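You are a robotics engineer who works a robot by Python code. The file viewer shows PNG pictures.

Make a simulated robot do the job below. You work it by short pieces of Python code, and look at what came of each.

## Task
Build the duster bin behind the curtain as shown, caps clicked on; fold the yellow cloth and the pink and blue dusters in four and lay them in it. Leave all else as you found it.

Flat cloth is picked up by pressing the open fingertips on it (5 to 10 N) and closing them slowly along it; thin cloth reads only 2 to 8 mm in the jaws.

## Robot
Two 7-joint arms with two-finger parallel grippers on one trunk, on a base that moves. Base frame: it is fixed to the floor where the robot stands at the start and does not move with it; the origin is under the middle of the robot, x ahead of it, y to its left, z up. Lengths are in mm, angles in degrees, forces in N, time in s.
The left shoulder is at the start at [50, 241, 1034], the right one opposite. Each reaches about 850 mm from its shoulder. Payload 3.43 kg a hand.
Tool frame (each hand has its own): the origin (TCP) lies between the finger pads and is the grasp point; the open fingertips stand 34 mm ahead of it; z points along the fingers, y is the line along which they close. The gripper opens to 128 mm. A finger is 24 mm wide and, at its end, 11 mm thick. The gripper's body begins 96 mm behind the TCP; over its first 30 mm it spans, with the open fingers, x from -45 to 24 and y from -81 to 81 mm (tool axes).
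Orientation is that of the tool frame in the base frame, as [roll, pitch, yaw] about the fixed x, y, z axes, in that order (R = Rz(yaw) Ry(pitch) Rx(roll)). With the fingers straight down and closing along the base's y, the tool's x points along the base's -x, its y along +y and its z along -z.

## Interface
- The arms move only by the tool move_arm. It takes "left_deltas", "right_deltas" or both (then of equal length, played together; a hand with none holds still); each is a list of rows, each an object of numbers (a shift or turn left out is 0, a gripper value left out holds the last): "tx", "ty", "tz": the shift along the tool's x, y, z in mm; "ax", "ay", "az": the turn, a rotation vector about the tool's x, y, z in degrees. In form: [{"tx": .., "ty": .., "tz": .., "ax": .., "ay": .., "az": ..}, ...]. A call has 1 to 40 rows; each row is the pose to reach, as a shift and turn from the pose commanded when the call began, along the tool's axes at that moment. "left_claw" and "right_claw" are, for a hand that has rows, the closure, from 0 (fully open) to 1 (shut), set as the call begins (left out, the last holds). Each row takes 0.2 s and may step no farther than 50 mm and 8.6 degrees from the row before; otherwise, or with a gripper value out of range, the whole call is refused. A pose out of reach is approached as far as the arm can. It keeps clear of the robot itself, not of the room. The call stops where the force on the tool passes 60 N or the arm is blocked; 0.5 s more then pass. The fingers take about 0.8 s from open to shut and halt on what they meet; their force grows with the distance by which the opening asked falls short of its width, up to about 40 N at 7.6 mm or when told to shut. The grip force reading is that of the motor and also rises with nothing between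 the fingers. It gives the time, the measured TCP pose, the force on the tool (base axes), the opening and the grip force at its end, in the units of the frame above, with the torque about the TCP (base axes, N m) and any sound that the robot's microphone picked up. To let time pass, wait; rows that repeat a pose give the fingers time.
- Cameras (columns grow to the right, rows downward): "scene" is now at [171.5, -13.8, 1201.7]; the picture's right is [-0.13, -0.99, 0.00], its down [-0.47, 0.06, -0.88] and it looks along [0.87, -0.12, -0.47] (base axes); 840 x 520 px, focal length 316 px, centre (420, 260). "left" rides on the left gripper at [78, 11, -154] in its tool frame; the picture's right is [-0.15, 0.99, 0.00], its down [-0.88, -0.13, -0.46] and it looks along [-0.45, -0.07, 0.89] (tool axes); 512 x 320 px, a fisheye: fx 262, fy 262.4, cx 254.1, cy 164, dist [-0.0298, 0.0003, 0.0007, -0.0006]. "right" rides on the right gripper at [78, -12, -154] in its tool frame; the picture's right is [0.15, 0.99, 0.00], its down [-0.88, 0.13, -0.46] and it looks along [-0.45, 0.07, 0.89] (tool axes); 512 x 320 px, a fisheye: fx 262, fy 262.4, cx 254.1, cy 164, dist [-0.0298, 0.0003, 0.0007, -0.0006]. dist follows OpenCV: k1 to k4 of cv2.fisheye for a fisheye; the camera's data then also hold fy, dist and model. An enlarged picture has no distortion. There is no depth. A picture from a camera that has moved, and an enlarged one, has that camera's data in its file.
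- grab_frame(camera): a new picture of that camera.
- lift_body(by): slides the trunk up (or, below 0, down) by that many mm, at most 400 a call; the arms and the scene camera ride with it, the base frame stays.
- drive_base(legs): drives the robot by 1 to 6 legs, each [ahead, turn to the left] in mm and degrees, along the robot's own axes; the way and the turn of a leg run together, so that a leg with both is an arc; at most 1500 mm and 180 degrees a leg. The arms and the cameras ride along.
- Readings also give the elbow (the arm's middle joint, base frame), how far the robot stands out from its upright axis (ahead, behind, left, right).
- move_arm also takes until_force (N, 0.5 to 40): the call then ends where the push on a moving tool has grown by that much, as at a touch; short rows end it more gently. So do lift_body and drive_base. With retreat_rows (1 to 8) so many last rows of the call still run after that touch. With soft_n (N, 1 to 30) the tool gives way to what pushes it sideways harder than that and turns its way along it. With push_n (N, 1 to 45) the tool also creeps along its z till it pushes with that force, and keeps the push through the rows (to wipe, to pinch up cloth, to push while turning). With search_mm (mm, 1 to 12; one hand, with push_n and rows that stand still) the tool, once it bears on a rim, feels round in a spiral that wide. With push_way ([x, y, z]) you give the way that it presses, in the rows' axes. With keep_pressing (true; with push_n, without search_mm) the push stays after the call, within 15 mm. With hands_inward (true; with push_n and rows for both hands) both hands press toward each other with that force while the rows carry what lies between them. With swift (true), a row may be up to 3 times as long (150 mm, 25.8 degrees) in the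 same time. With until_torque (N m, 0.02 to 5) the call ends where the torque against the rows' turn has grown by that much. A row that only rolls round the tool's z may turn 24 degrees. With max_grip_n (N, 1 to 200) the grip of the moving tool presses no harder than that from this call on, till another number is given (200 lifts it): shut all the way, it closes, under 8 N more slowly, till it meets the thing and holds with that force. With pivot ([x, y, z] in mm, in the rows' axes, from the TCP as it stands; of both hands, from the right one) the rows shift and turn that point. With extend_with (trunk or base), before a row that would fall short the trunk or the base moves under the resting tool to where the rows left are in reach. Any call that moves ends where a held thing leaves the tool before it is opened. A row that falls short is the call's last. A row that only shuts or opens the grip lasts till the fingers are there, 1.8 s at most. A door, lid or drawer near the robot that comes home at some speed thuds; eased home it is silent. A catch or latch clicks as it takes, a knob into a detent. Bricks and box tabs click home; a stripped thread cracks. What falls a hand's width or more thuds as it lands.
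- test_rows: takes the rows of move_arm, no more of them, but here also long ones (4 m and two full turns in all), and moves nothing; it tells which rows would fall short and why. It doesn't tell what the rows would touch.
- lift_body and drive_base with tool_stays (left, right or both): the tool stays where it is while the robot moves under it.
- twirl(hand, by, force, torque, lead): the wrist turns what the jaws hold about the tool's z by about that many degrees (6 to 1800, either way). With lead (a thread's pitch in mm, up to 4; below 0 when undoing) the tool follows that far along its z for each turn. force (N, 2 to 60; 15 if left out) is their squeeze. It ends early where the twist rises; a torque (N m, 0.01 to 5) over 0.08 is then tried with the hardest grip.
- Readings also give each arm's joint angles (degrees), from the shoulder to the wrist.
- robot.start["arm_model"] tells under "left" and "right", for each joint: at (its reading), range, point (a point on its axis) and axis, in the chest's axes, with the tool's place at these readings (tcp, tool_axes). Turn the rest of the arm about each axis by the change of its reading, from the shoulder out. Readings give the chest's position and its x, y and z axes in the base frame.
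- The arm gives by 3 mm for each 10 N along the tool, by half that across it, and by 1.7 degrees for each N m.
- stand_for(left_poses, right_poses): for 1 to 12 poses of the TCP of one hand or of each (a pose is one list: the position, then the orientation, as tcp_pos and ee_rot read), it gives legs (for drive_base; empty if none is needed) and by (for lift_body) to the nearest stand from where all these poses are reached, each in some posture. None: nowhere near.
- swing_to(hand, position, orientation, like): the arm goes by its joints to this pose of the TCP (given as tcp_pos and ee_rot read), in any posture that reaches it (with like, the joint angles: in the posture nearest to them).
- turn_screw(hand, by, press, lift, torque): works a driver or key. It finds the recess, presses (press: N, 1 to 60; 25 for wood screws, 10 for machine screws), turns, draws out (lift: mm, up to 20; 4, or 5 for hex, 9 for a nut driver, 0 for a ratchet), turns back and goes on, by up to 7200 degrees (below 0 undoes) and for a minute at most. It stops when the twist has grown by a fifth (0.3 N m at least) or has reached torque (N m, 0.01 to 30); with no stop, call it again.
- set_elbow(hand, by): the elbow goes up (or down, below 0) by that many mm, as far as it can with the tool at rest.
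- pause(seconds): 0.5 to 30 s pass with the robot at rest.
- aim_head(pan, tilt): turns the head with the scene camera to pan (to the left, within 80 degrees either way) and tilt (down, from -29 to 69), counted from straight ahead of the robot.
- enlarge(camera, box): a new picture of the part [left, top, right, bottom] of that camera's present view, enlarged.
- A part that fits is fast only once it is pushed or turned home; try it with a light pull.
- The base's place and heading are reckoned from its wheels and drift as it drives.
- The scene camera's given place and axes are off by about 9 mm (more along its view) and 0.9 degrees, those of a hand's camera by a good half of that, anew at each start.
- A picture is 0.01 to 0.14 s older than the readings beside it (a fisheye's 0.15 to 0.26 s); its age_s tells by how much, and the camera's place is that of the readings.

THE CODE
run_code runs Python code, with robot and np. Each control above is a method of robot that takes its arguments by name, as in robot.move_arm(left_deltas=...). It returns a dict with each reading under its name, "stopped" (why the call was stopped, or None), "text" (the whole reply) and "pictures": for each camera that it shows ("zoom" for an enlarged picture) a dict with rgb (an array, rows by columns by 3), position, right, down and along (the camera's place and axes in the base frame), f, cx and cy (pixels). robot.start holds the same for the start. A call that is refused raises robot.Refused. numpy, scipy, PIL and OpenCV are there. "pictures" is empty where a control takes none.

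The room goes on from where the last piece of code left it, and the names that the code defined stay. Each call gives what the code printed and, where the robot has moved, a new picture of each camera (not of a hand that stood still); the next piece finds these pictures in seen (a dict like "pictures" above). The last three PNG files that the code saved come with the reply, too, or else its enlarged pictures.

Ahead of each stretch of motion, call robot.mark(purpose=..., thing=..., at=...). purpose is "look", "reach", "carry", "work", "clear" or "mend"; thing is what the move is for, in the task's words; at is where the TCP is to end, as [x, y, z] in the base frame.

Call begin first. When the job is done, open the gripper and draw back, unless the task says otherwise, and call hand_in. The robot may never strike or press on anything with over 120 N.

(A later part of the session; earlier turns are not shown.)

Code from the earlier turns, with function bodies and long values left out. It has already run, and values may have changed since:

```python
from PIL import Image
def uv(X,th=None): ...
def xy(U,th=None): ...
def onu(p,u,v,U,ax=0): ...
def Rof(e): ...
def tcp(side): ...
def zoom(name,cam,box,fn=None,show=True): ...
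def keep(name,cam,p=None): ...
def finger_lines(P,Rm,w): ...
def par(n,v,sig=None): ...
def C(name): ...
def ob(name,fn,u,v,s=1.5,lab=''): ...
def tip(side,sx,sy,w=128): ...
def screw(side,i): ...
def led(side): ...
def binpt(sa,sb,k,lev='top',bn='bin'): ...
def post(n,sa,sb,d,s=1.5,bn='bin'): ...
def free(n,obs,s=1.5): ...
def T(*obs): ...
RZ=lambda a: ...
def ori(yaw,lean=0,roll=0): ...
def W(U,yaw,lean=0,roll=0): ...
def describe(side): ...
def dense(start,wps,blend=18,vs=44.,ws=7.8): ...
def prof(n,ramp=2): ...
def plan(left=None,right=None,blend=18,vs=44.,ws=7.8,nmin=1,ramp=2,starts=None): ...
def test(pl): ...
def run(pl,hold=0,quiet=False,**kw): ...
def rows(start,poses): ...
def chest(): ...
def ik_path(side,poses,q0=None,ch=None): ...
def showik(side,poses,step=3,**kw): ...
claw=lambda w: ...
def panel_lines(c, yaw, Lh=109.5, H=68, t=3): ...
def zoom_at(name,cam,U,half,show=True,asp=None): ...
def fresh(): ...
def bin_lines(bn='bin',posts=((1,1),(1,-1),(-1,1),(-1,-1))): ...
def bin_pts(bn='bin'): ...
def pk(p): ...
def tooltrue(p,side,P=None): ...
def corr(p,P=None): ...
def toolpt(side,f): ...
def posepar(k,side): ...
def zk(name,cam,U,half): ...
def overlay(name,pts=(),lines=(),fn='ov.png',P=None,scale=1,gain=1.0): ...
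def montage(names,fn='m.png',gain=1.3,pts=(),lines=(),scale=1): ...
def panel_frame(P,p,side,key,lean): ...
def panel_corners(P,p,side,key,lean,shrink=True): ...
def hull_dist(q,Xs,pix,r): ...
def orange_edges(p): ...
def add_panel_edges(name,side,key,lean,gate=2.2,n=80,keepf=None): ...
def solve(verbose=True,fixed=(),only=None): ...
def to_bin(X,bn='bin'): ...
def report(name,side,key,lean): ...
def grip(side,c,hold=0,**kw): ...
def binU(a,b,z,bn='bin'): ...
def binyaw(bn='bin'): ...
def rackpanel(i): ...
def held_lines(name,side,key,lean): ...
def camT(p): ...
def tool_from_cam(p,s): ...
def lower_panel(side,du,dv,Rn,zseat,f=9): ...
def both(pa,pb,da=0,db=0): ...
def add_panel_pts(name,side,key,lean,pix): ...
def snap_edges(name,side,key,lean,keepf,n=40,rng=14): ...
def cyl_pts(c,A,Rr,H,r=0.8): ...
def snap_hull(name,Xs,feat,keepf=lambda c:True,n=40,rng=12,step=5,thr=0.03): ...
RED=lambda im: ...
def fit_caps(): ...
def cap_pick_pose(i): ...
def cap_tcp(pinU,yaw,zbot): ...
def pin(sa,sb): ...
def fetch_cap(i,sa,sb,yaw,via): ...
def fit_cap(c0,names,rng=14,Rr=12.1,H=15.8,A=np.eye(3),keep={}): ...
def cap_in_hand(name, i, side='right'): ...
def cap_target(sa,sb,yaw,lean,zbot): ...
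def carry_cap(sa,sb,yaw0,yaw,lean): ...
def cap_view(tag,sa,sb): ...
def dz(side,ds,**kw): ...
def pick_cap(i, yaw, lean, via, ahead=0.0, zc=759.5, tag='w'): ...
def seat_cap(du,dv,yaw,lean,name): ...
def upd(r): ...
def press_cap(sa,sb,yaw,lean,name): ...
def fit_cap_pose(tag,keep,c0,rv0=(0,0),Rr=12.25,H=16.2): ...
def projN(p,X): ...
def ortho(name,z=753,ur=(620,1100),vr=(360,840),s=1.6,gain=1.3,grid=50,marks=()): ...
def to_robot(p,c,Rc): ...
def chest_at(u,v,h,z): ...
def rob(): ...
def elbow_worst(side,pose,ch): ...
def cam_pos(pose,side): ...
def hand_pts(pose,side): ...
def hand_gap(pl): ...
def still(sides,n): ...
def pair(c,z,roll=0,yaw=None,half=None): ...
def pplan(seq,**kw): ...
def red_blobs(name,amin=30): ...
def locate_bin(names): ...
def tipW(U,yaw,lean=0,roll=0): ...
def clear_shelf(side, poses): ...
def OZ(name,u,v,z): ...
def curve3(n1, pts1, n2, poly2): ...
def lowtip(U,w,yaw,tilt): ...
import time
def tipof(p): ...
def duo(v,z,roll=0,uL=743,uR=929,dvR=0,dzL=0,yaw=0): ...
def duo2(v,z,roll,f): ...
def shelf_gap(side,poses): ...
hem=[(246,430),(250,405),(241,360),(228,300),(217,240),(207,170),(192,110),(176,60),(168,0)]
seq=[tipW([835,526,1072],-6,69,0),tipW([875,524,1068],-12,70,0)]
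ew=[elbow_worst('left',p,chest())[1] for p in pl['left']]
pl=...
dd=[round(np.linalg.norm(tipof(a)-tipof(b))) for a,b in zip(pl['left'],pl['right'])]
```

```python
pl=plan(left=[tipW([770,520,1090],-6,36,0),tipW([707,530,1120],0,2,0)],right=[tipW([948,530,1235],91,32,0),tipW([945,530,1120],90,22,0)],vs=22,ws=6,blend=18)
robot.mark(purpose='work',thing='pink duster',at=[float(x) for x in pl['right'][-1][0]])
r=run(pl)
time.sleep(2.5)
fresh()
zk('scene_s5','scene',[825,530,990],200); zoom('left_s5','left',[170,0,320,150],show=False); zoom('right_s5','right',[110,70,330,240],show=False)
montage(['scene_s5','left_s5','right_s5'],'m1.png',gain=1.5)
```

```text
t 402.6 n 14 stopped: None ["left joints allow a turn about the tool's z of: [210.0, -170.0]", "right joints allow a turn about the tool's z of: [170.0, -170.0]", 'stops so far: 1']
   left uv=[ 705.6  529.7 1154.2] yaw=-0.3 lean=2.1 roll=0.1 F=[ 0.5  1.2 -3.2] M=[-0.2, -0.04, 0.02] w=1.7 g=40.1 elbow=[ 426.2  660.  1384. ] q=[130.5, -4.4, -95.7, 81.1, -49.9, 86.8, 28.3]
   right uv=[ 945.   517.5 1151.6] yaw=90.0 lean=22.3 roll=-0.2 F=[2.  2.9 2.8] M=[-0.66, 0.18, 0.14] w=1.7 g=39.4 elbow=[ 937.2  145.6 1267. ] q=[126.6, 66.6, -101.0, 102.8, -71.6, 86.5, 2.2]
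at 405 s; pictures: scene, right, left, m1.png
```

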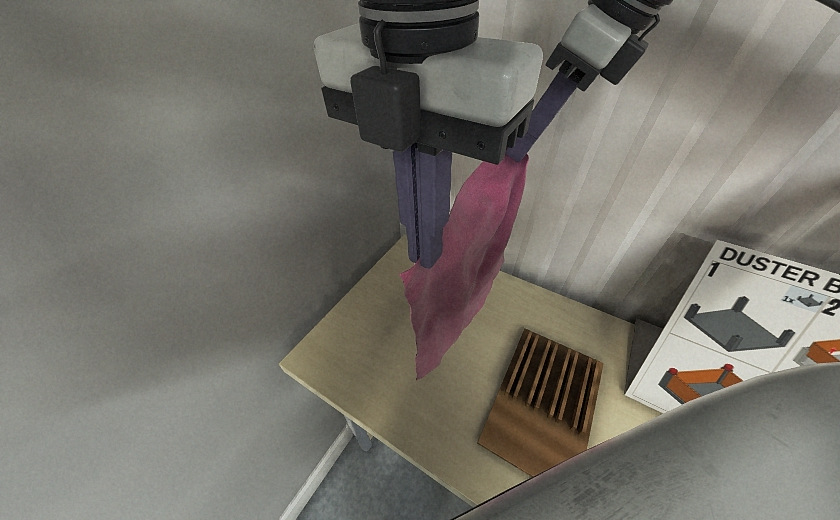

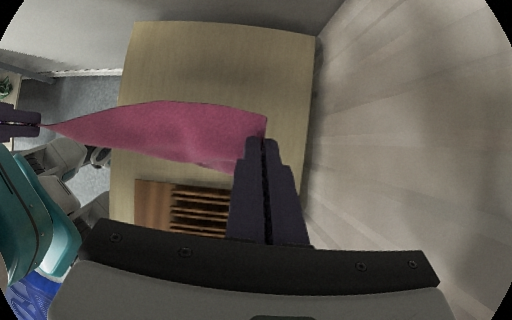

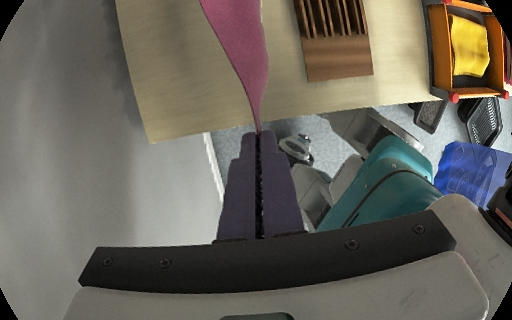

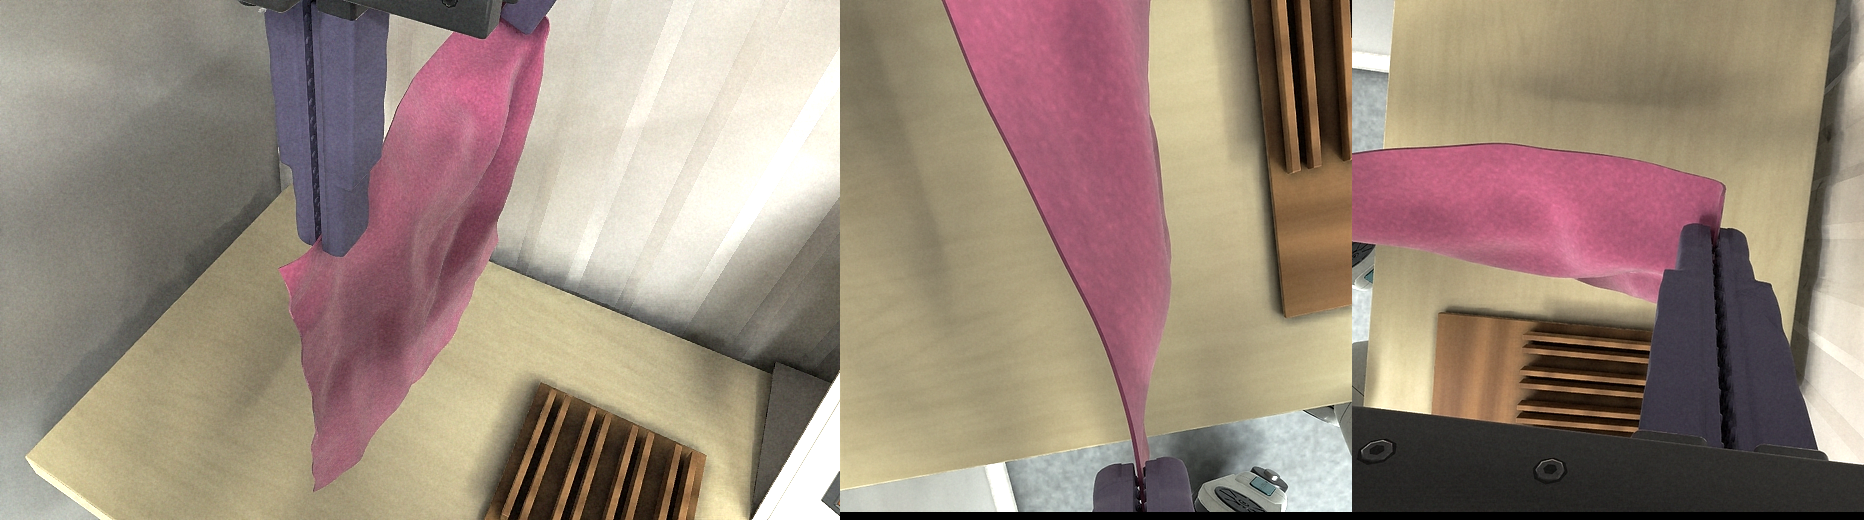

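```python
def duo3(v,z,lean=18,roll=0,uL=705,uR=946,dvR=0,yaw=0):
    return tipW([uL,v,z],yaw,2,roll),tipW([uR,v+dvR,z],90+yaw,lean,0)
seq=[duo3(680,1090,22,6),duo3(725,1050,22,8),duo3(705,1012,22,6),duo3(630,965,20,2),duo3(570,905,17,0),duo3(545,862,14,0)]
pl=pplan(seq,vs=26,blend=14)
test(pl); print(min(hand_gap(pl)),max(elbow_worst('left',p,chest())[1] for p in pl['left']),shelf_gap('right',pl['right']))
print(max(uv(a)[1]+r_ for s in pl for p in pl[s] for a,r_ in zip(*hand_pts(p,s))))
```

```text
20 rows: every row is in reach
66 758 (24, array([ 954.,  192., 1210.]))
785.9272753324028
at 405 s; pictures: scene
```

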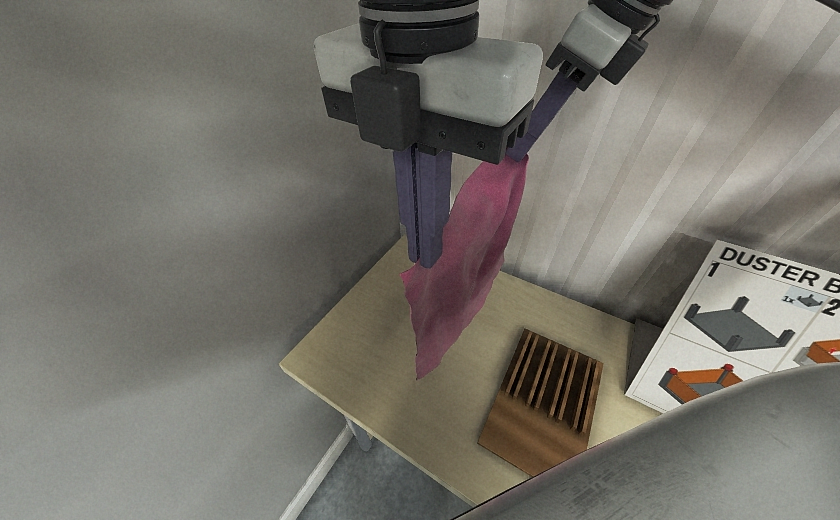

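```python
seq=[duo3(680,1090,22,6),duo3(725,1050,22,8),duo3(705,1012,21,6),duo3(630,965,17,2),duo3(570,905,12,0),duo3(547,862,8,0)]
pl=pplan(seq,vs=26,blend=14)
print(shelf_gap('right',pl['right']))
r=run(pl)
fresh()
zk('scene_s6','scene',[825,640,770],150)
montage(['scene_s6','cur_left','cur_right'],'m1.png',gain=1.5)
Image.fromarray(np.hstack([ortho(n,ur=(620,1060),vr=(420,820),s=1.35,gain=1.5) for n in('scene_s6','cur_left','cur_right')])).save('o.png')
```

```text
(50, array([ 954.,  222., 1216.]))
t 409.7 n 20 stopped: None ["left joints allow a turn about the tool's z of: [210.0, -120.0]", "right joints allow a turn about the tool's z of: [160.0, -170.0]", 'stops so far: 1']
   left uv=[703.8 547.4 895. ] yaw=-0.0 lean=1.9 roll=0.2 F=[-1.2  0.4 -0.4] M=[-0.08, -0.19, -0.01] w=1.7 g=40.3 elbow=[ 474.1  695.6 1269. ] q=[107.6, -8.2, -116.5, 93.0, -73.4, 60.0, 38.8]
   right uv=[945.8 540.7 895.3] yaw=89.9 lean=7.3 roll=0.3 F=[1.5 0.8 1.5] M=[-0.23, 0.14, 0.2] w=1.7 g=40.6 elbow=[ 953.6  223.4 1218. ] q=[102.4, 55.3, -116.9, 98.8, -85.8, 65.3, 5.7]
at 410 s; pictures: scene, right, left, m1.png, o.png
```

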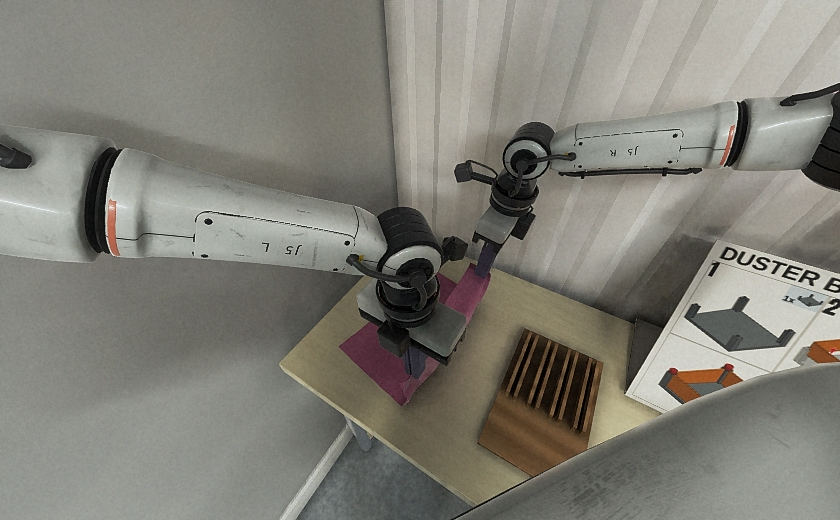

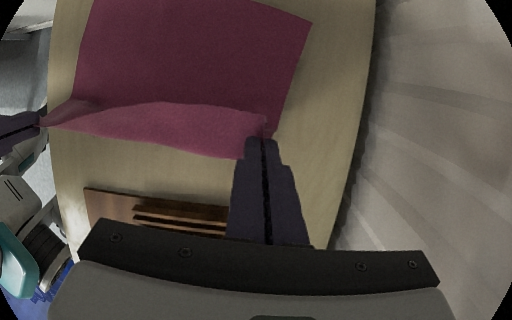

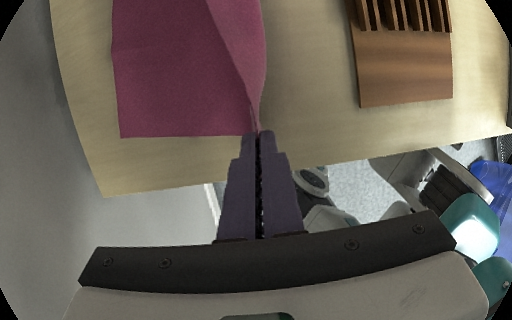

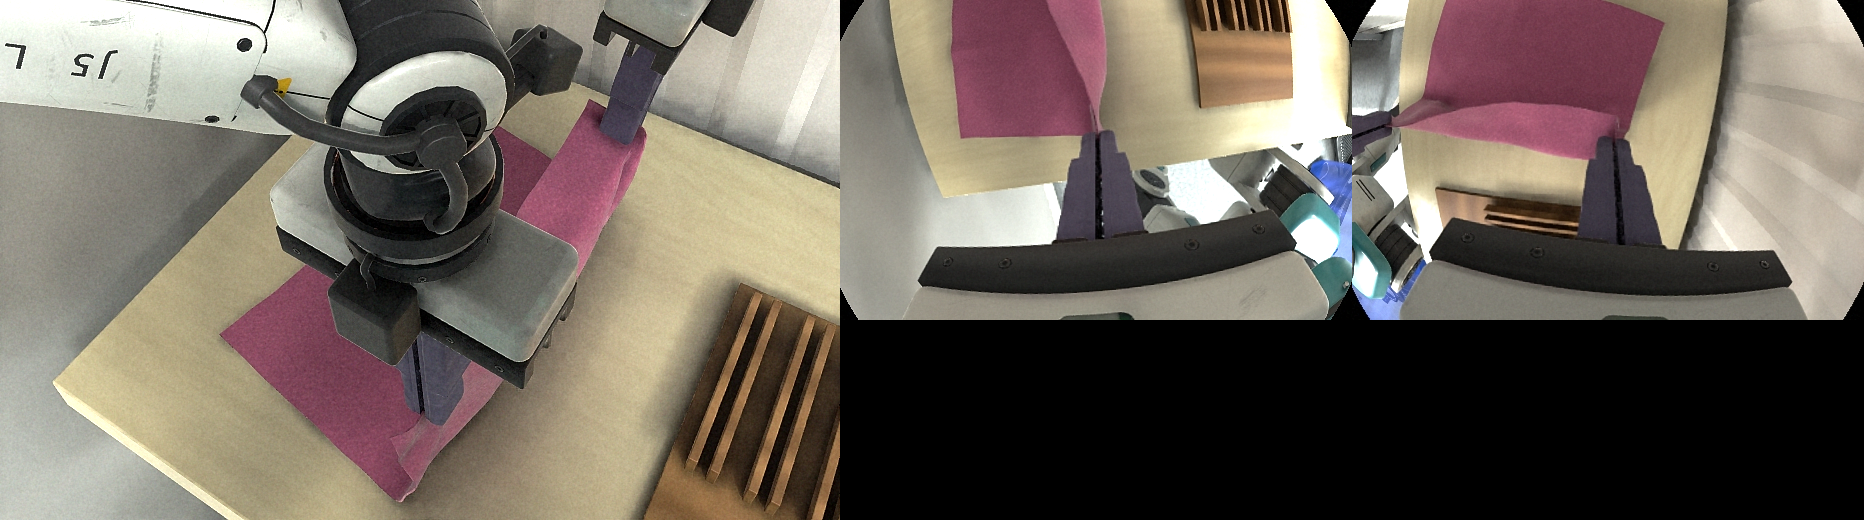

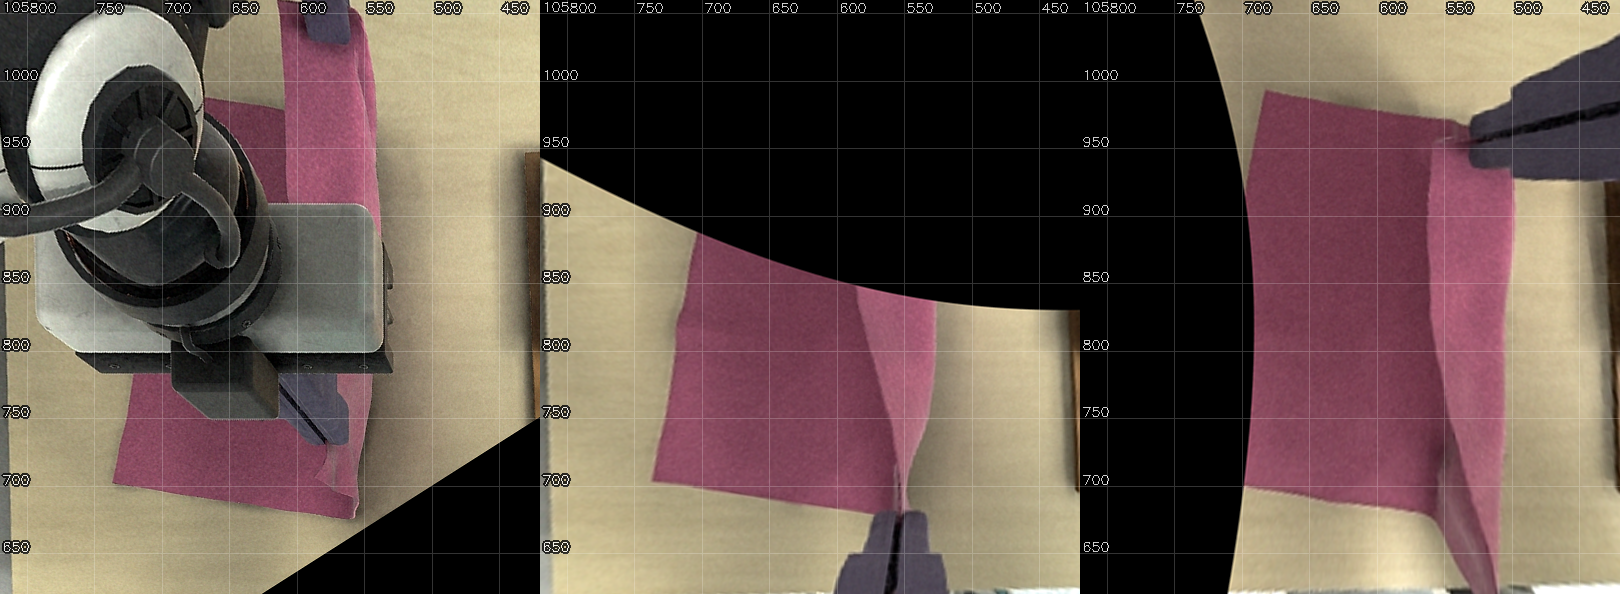

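```python
def duo4(f,z):
    L=np.array([705,547])+(np.array([735,706])-[705,547])*f; R_=np.array([946,547])+(np.array([974,658])-[946,547])*f
    return tipW([*L,z],-10*f,2,-5*f),tipW([*R_,z],90-10*f,8+2*f,0)
seq=[duo4(0.35,866),duo4(0.6,850),duo4(0.8,821),duo4(0.93,796),duo4(1,771)]
pl=pplan(seq,vs=20,blend=10)
test(pl); ew=max(elbow_worst('left',p,chest())[1] for p in pl['left']); print(min(hand_gap(pl)),ew,shelf_gap('right',pl['right']))
print(max(uv(a)[1]+r_ for s in pl for p in pl[s] for a,r_ in zip(*hand_pts(p,s))),max(uv(a)[0]+r_ for s in pl for p in pl[s] for a,r_ in zip(*hand_pts(p,s))))
assert ew<776
robot.mark(purpose='work',thing='pink duster',at=[float(x) for x in pl['right'][-1][0]])
r=run(pl)
fresh()
zk('scene_s7','scene',[845,640,770],130)
montage(['scene_s7','cur_left','cur_right'],'m1.png',gain=1.5)
Image.fromarray(np.hstack([ortho(n,ur=(650,1050),vr=(480,800),s=1.6,gain=1.6) for n in('scene_s7','cur_left','cur_right')])).save('o.png')
```

```text
13 rows: every row is in reach
62 747 (59, array([ 927.,  341., 1162.]))
805.1583749689278 1055.8222951122568
t 413.3 n 13 stopped: None ["left joints allow a turn about the tool's z of: [160.0, -190.0]", "right joints allow a turn about the tool's z of: [170.0, -180.0]", 'stops so far: 1']
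   left uv=[733.5 709.1 805. ] yaw=-9.7 lean=2.2 roll=-5.1 F=[-1.1 -0.7 -3.4] M=[0.08, -0.35, 0.05] w=1.7 g=40.2 elbow=[ 453.6  730.  1162. ] q=[87.3, -1.4, -117.7, 58.9, -71.5, 63.6, -8.3]
   right uv=[973.1 651.9 805.5] yaw=80.1 lean=10.4 roll=-0.1 F=[1.1 0.6 1.4] M=[-0.19, -0.1, 0.25] w=1.7 g=39.2 elbow=[ 928.   339.9 1163. ] q=[86.8, 33.5, -114.7, 66.7, -83.0, 54.4, 6.9]
at 413 s; pictures: scene, right, left, m1.png, o.png
```

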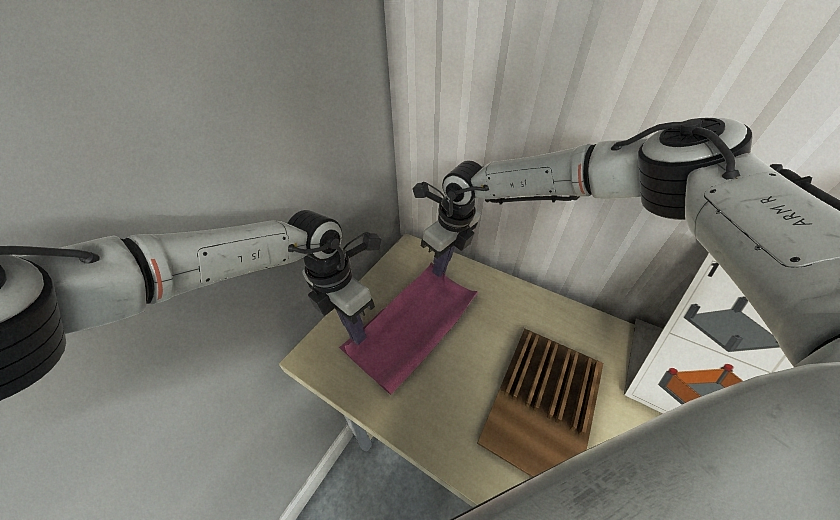

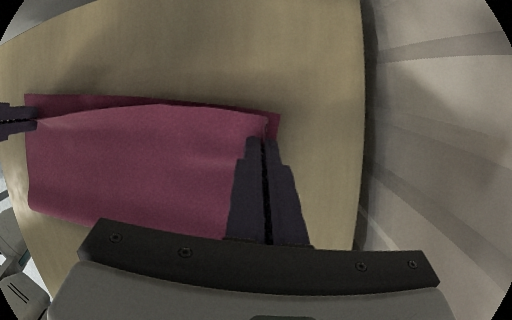

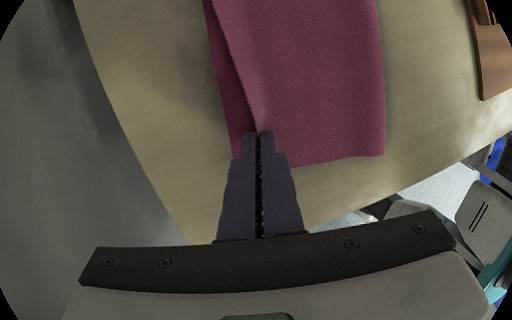

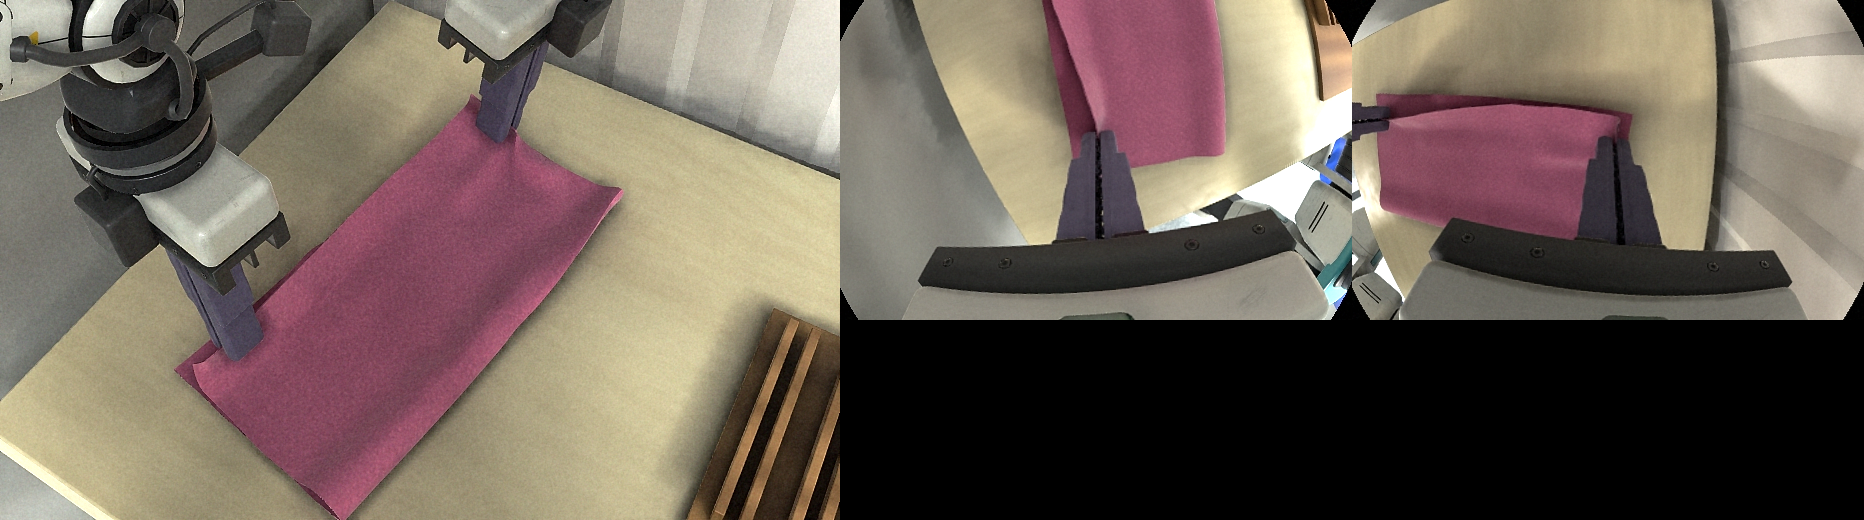

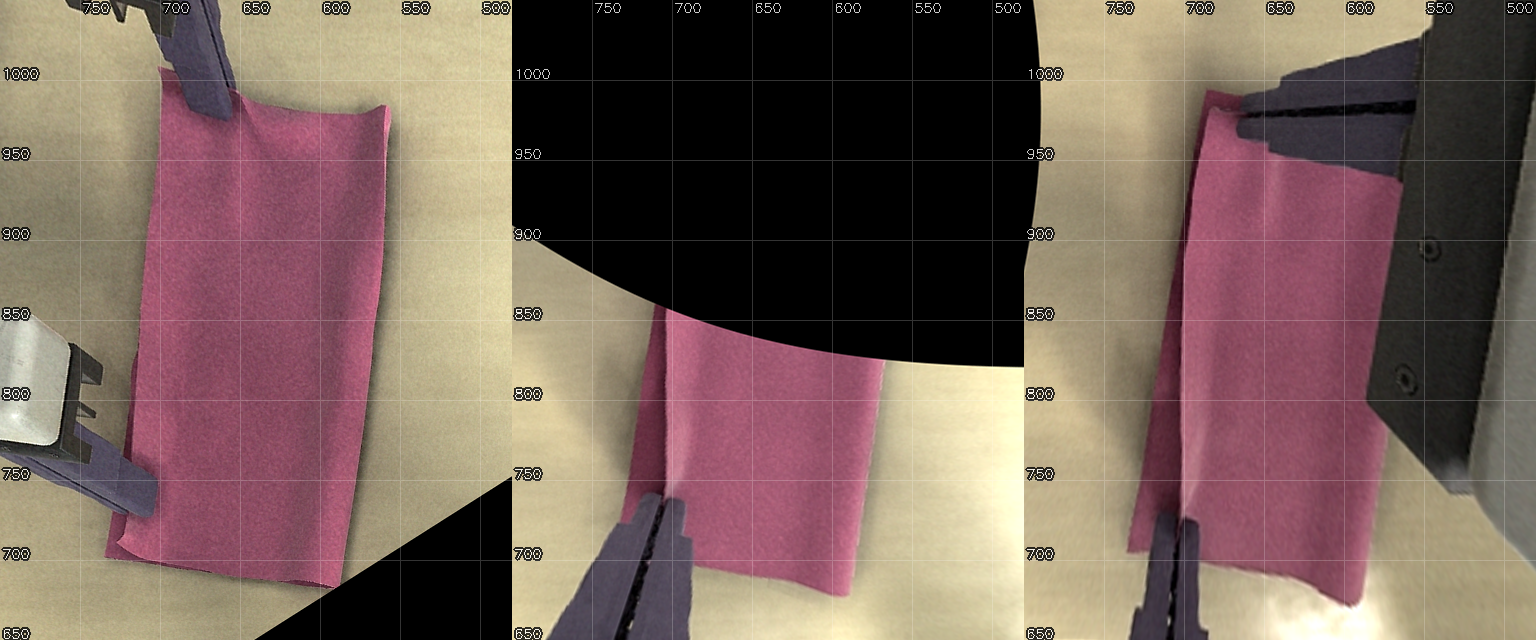

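```python
robot.mark(purpose='clear',thing='pink duster',at=[float(x) for x in tipW([975,655,835],80,8,0)[0]])
r=run(still(['left','right'],1),left_claw=claw(26),right_claw=claw(26),quiet=True)
seq=[(tipW([737,718,792],-10,2,-4),tipW([982,657,792],80,10,0)),(tipW([737,720,840],-10,2,0),tipW([978,655,840],80,8,0))]
r=run(pplan(seq,vs=26,blend=6),quiet=True)
fresh()
zk('scene_s8','scene',[845,640,760],120)
montage(['scene_s8','cur_left','cur_right'],'m1.png',gain=1.5)
Image.fromarray(np.hstack([ortho(n,z=756,ur=(650,1050),vr=(480,800),s=1.6,gain=1.6) for n in('scene_s8','cur_left','cur_right')])).save('o.png')
```

```text
at 415 s; pictures: scene, right, left, m1.png, o.png
```

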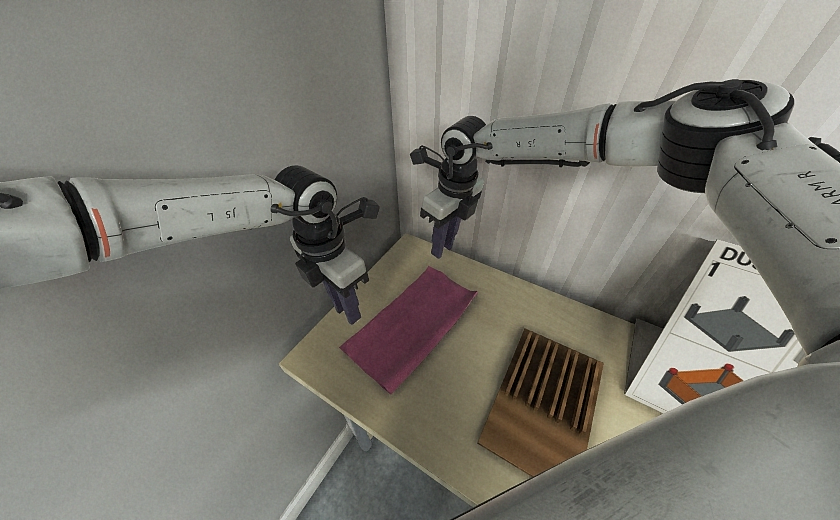

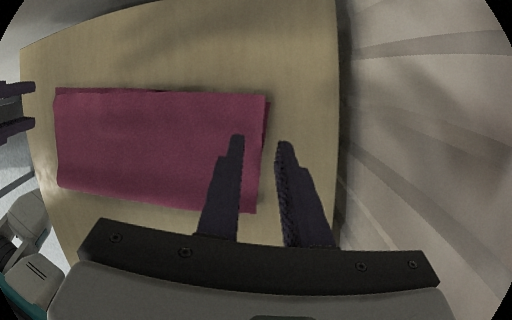

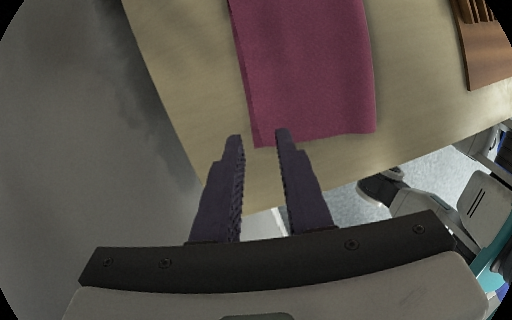

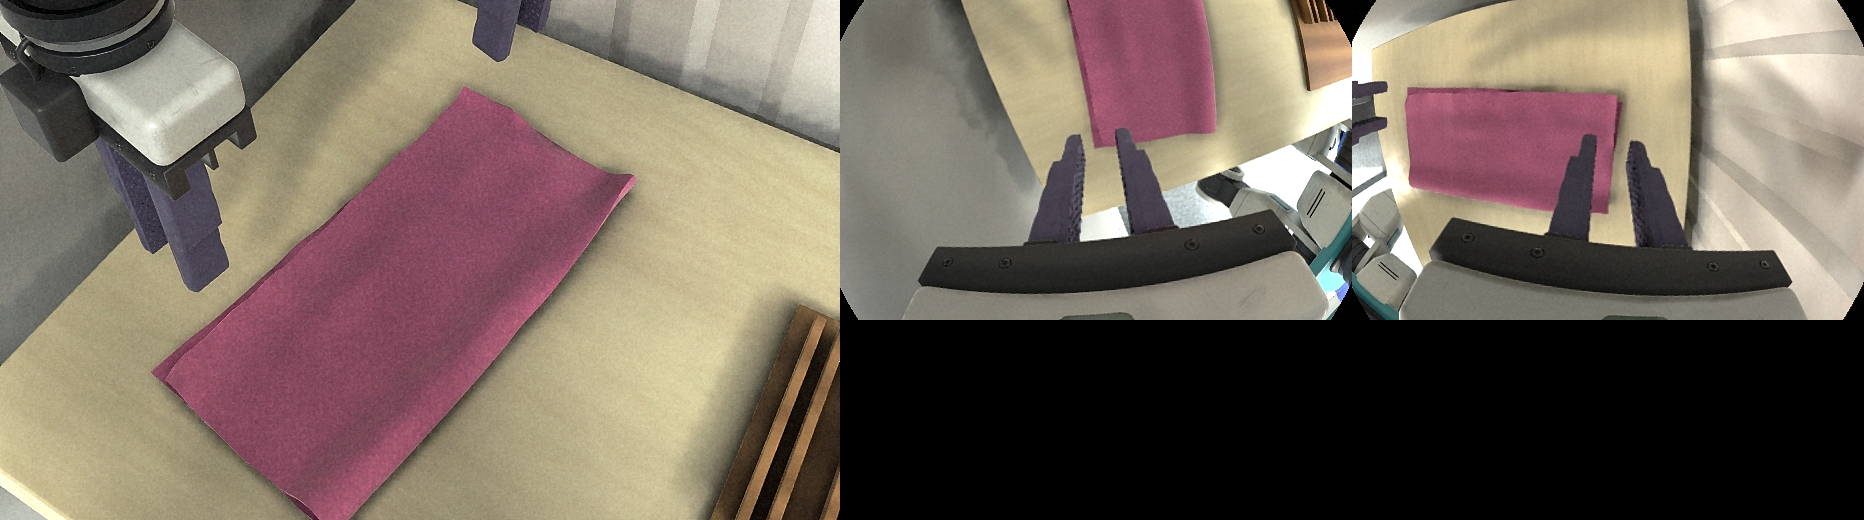

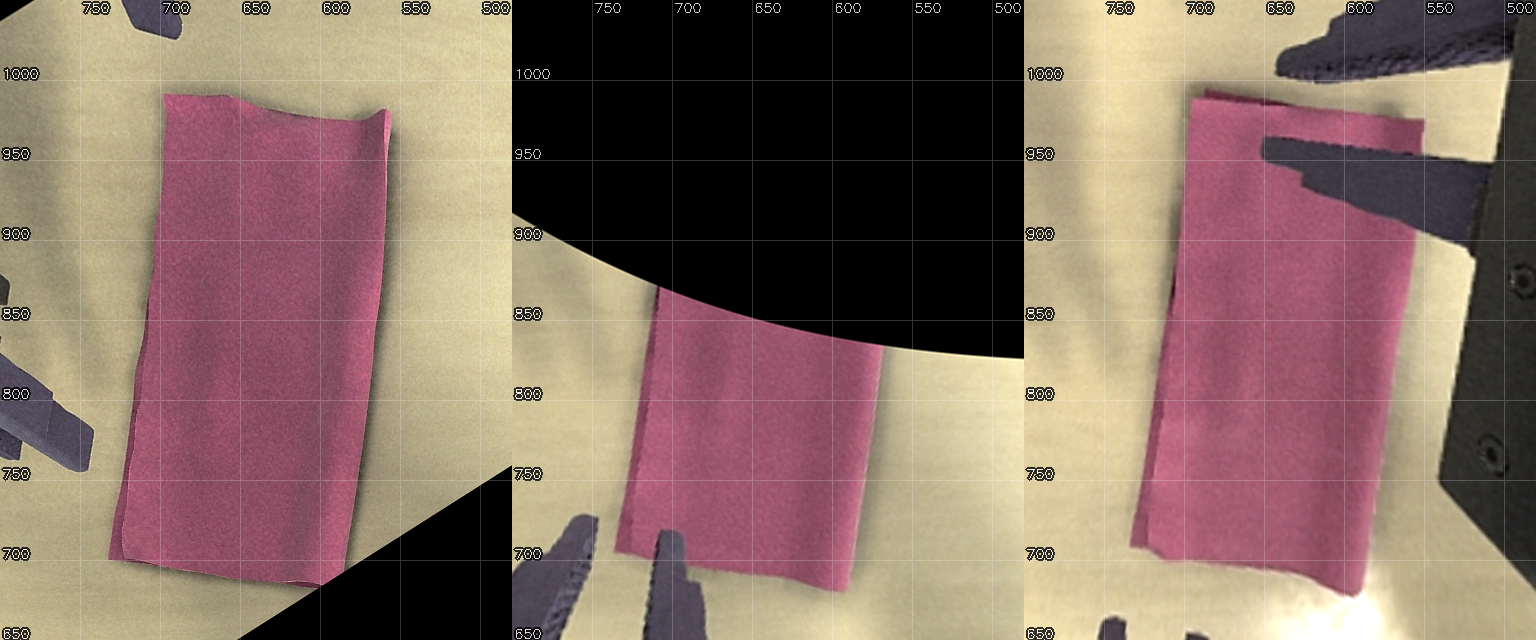

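```python
pll=plan(left=[W([655,560,960],25,10,0)],vs=34,ws=7)
pr=plan(right=[W([880,642,865],82,2,0),W([837,637,835],82,0,0),W([836.5,636,800],82,0,0)],vs=28,ws=7.8,blend=10)
pl=both(pll,pr,db=2)
ew=max(elbow_worst('left',p,chest())[1] for p in pl['left'])
print(hand_gap(pl),ew,shelf_gap('right',pl['right'])); test(pl)
assert min(hand_gap(pl))>25 and ew<776
robot.mark(purpose='reach',thing='pink duster',at=[float(x) for x in xy(np.array([836.5,636,787.]))])
r=run(pl,right_claw=claw(92),quiet=True)
r=run(plan(right=[W([836.5,636,780],82,0,0)],vs=4,ramp=1),until_force=6,quiet=True); print(describe('right'))
keep('right_t0','right'); zk('scene_t0','scene',[845,640,760],120)
robot.mark(purpose='work',thing='pink duster',at=[float(x) for x in tcp('right')[0]])
r=run(still(['right'],2),push_n=12,quiet=True); print(describe('right'))
r=run(still(['right'],10),push_n=12,right_claw=1,max_grip_n=7.5)
fresh(); zk('scene_t1','scene',[845,640,760],120); zk('right_t1','right',[843,660,770],90); montage(['scene_t1','cur_right','right_t1'],'m1.png',gain=1.5)
Image.fromarray(np.hstack([ortho(n,z=756,ur=(650,1050),vr=(480,800),s=1.6,gain=1.6) for n in('right_t0','cur_right','scene_t1')])).save('o.png')
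```

```text
[77, 86, 97, 100, 90, 86, 80, 73, 67, 74, 78] 767 (156, array([ 908.,  379., 1174.]))
11 rows: every row is in reach
right uv=[836.5 636.1 786. ] yaw=82.1 lean=-0.1 roll=0.1 F=[-0.3 -0.6  4.2] M=[-0.02, -0.22, 0.03] w=92.4 g=0.2 elbow=[ 904.6  381.9 1167. ] q=[88.0, 24.5, -118.5, 79.9, -86.2, 60.8, 27.2]
right uv=[836.4 636.3 785.7] yaw=82.0 lean=-0.0 roll=-0.0 F=[-1.7 -2.1 12.3] M=[-0.06, -0.26, 0.11] w=91.4 g=0.1 elbow=[ 904.6  381.9 1167. ] q=[87.9, 24.4, -118.5, 79.8, -86.3, 60.8, 27.2]
t 427.5 n 10 stopped: None ['left_mean force: [-0.2, 0.28, 0.25]', 'right_mean force: [0.13, -0.24, 11.96]', "right joints allow a turn about the tool's z of: [150.0, -200.0]", 'stops so far: 1']
   right uv=[836.4 637.5 785.8] yaw=81.9 lean=0.1 roll=-0.2 F=[ 1.6 -1.2 11.4] M=[0.1, 0.12, 0.03] w=5.3 g=6.8 elbow=[ 904.1  382.7 1166. ] q=[87.8, 24.2, -118.3, 79.6, -86.6, 61.0, 27.5]
at 428 s; pictures: scene, right, left, m1.png, o.png
```

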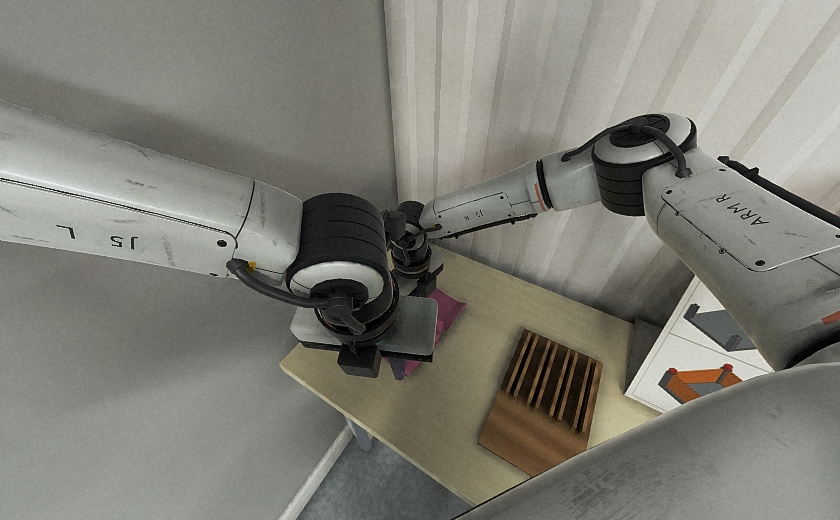

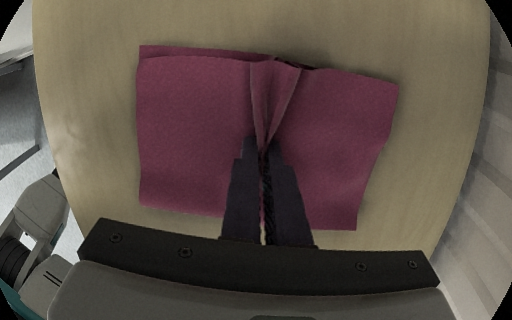

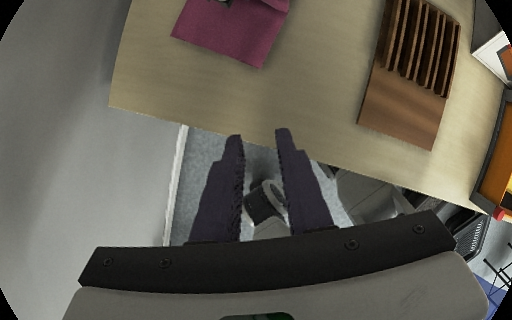

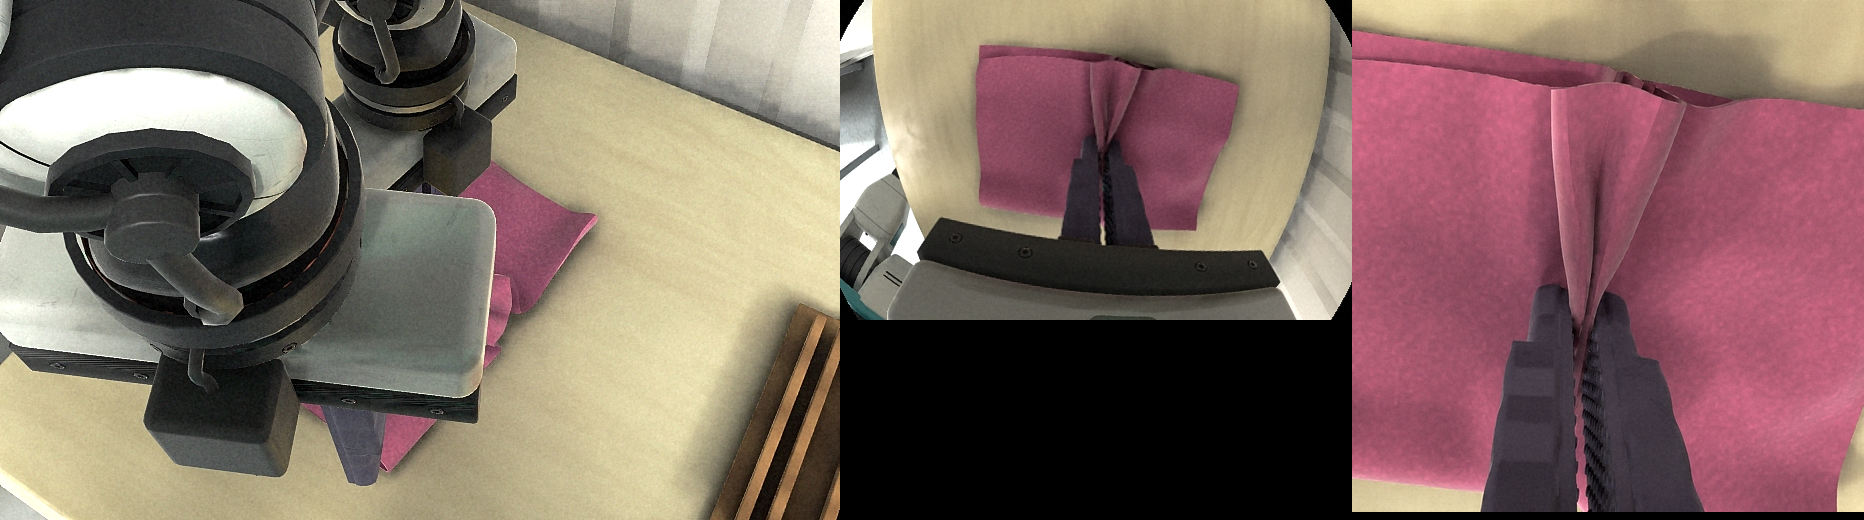

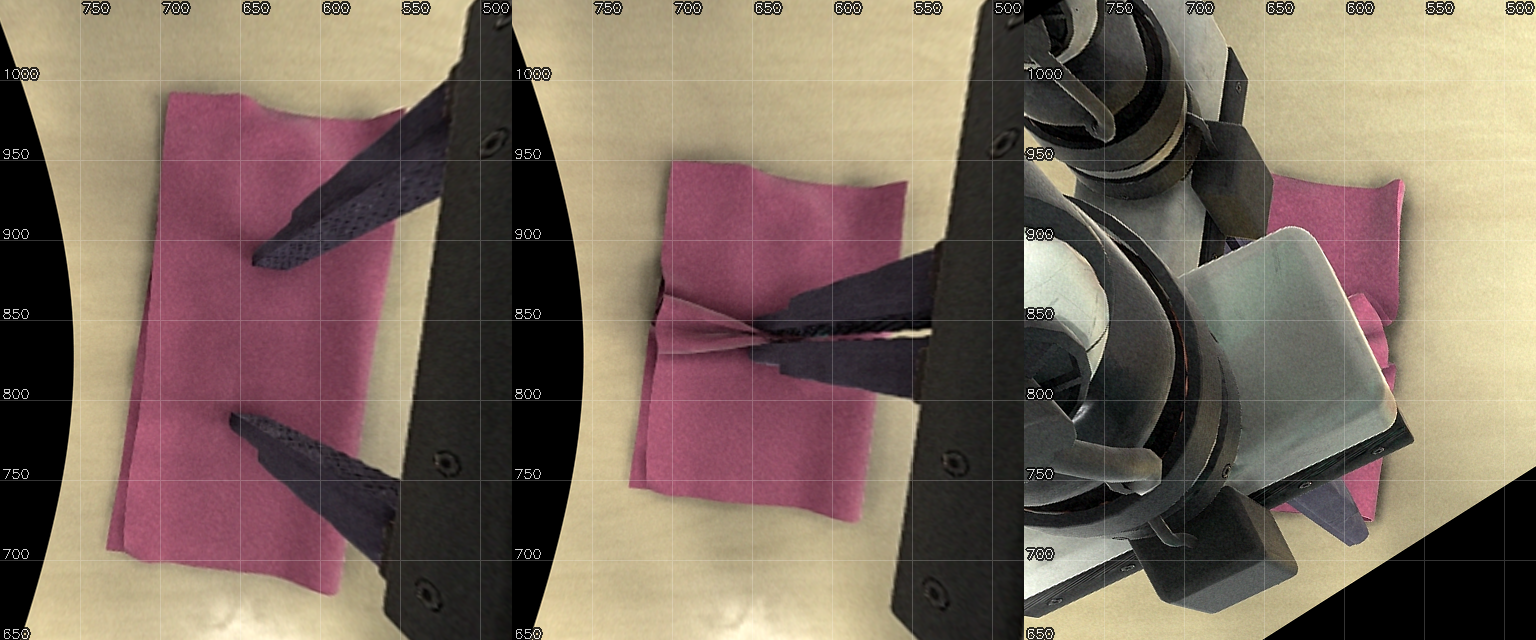

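```python
r=run(still(['right'],2),right_claw=1,max_grip_n=35,quiet=True); print(describe('right'))
robot.mark(purpose='carry',thing='pink duster',at=[float(x) for x in tipW([770,5,800],180,0,20)[0]])
r=run(plan(right=[W([838,636,860],82,0,0)],vs=18))
fresh(); zk('right_t2','right',[843,660,800],120); zk('left_t2','left',[830,630,790],70); montage(['cur_scene','right_t2','left_t2'],'m1.png',gain=1.5)
```

```text
right uv=[836.5 637.5 785.8] yaw=81.9 lean=-0.0 roll=0.1 F=[ 0.9 -0.3 11.1] M=[-0.05, -0.07, 0.07] w=4.6 g=38.9 elbow=[ 904.1  382.7 1166. ] q=[87.7, 24.3, -118.2, 79.4, -86.3, 61.0, 27.1]
t 432.0 n 7 stopped: None ["right joints allow a turn about the tool's z of: [150.0, -200.0]", 'stops so far: 1']
   right uv=[837.8 634.7 855.1] yaw=81.9 lean=-0.3 roll=0.2 F=[ 1.4 -0.6  0.5] M=[0.04, 0.29, 0.17] w=4.6 g=38.5 elbow=[ 914.8  366.9 1203. ] q=[95.1, 27.9, -115.2, 85.6, -83.0, 67.8, 27.8]
at 432 s; pictures: scene, right, m1.png
```

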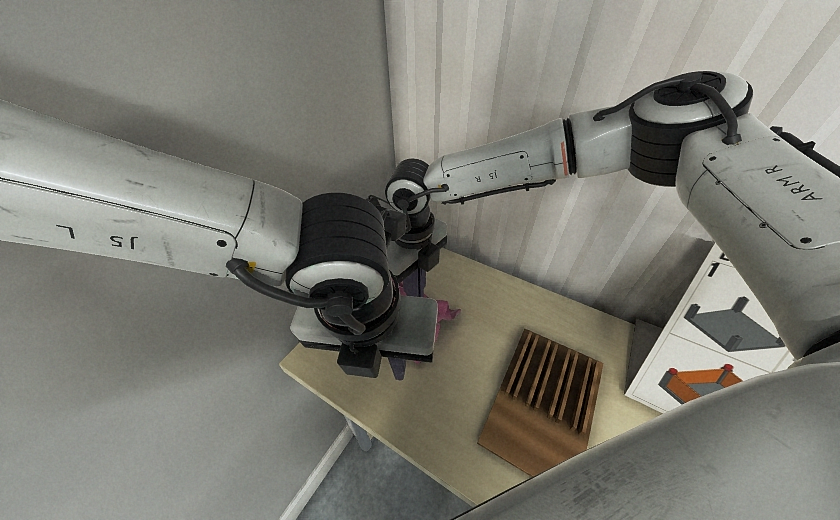

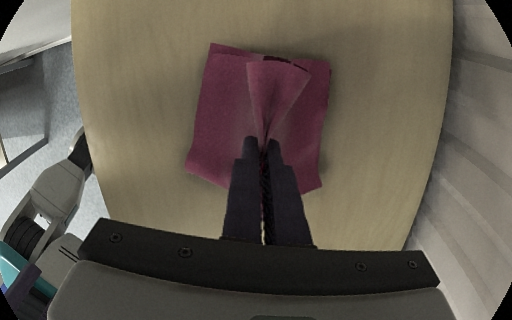

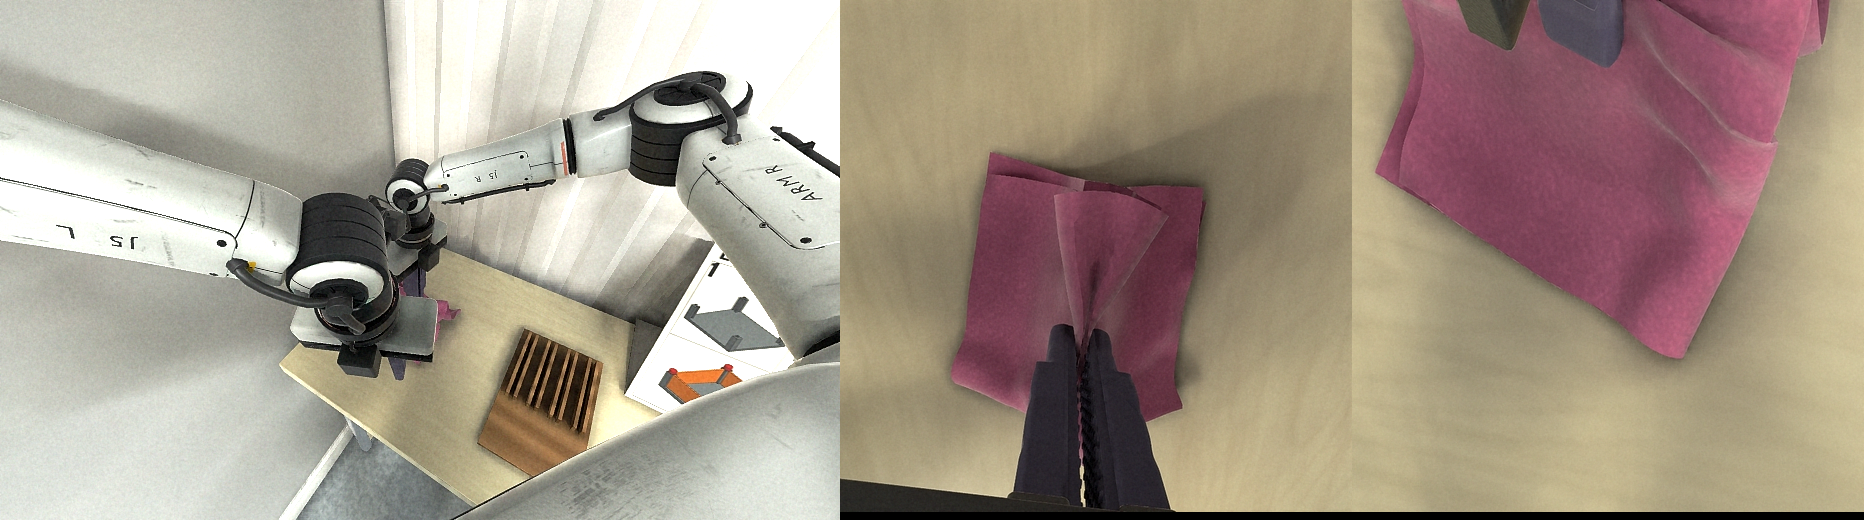

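```python
seq=[W([845,632,940],84,0,0),W([862,560,1020],135,0,0),W([845,500,1045],180,0,0),W([815,455,1055],212,0,0)]
pl=plan(right=seq,vs=26,ws=7.5,blend=16)
print(min(hand_gap(both({'left':[tcp('left')]},pl))),shelf_gap('right',pl['right']))
assert min(hand_gap(both({'left':[tcp('left')]},pl)))>25
r=run(pl)
fresh(); zk('scene_t3','scene',[815,455,970],130); zk('right_t3','right',[815,455,990],100); montage(['scene_t3','right_t3','cur_left'],'m1.png',gain=1.5)
```

```text
39 (55, array([ 946.,  186., 1259.]))
t 437.1 n 23 stopped: None ["right joints allow a turn about the tool's z of: [270.0, -80.0]", 'stops so far: 1']
   right uv=[ 815.5  454.2 1054.4] yaw=-147.9 lean=-0.1 roll=-0.0 F=[-0.2  1.8  1.1] M=[-0.33, -0.05, 0.06] w=4.6 g=38.7 elbow=[ 945.6  185.1 1260. ] q=[117.1, 60.6, -98.7, 125.9, -70.6, 94.4, -92.7]
at 438 s; pictures: scene, right, m1.png
```

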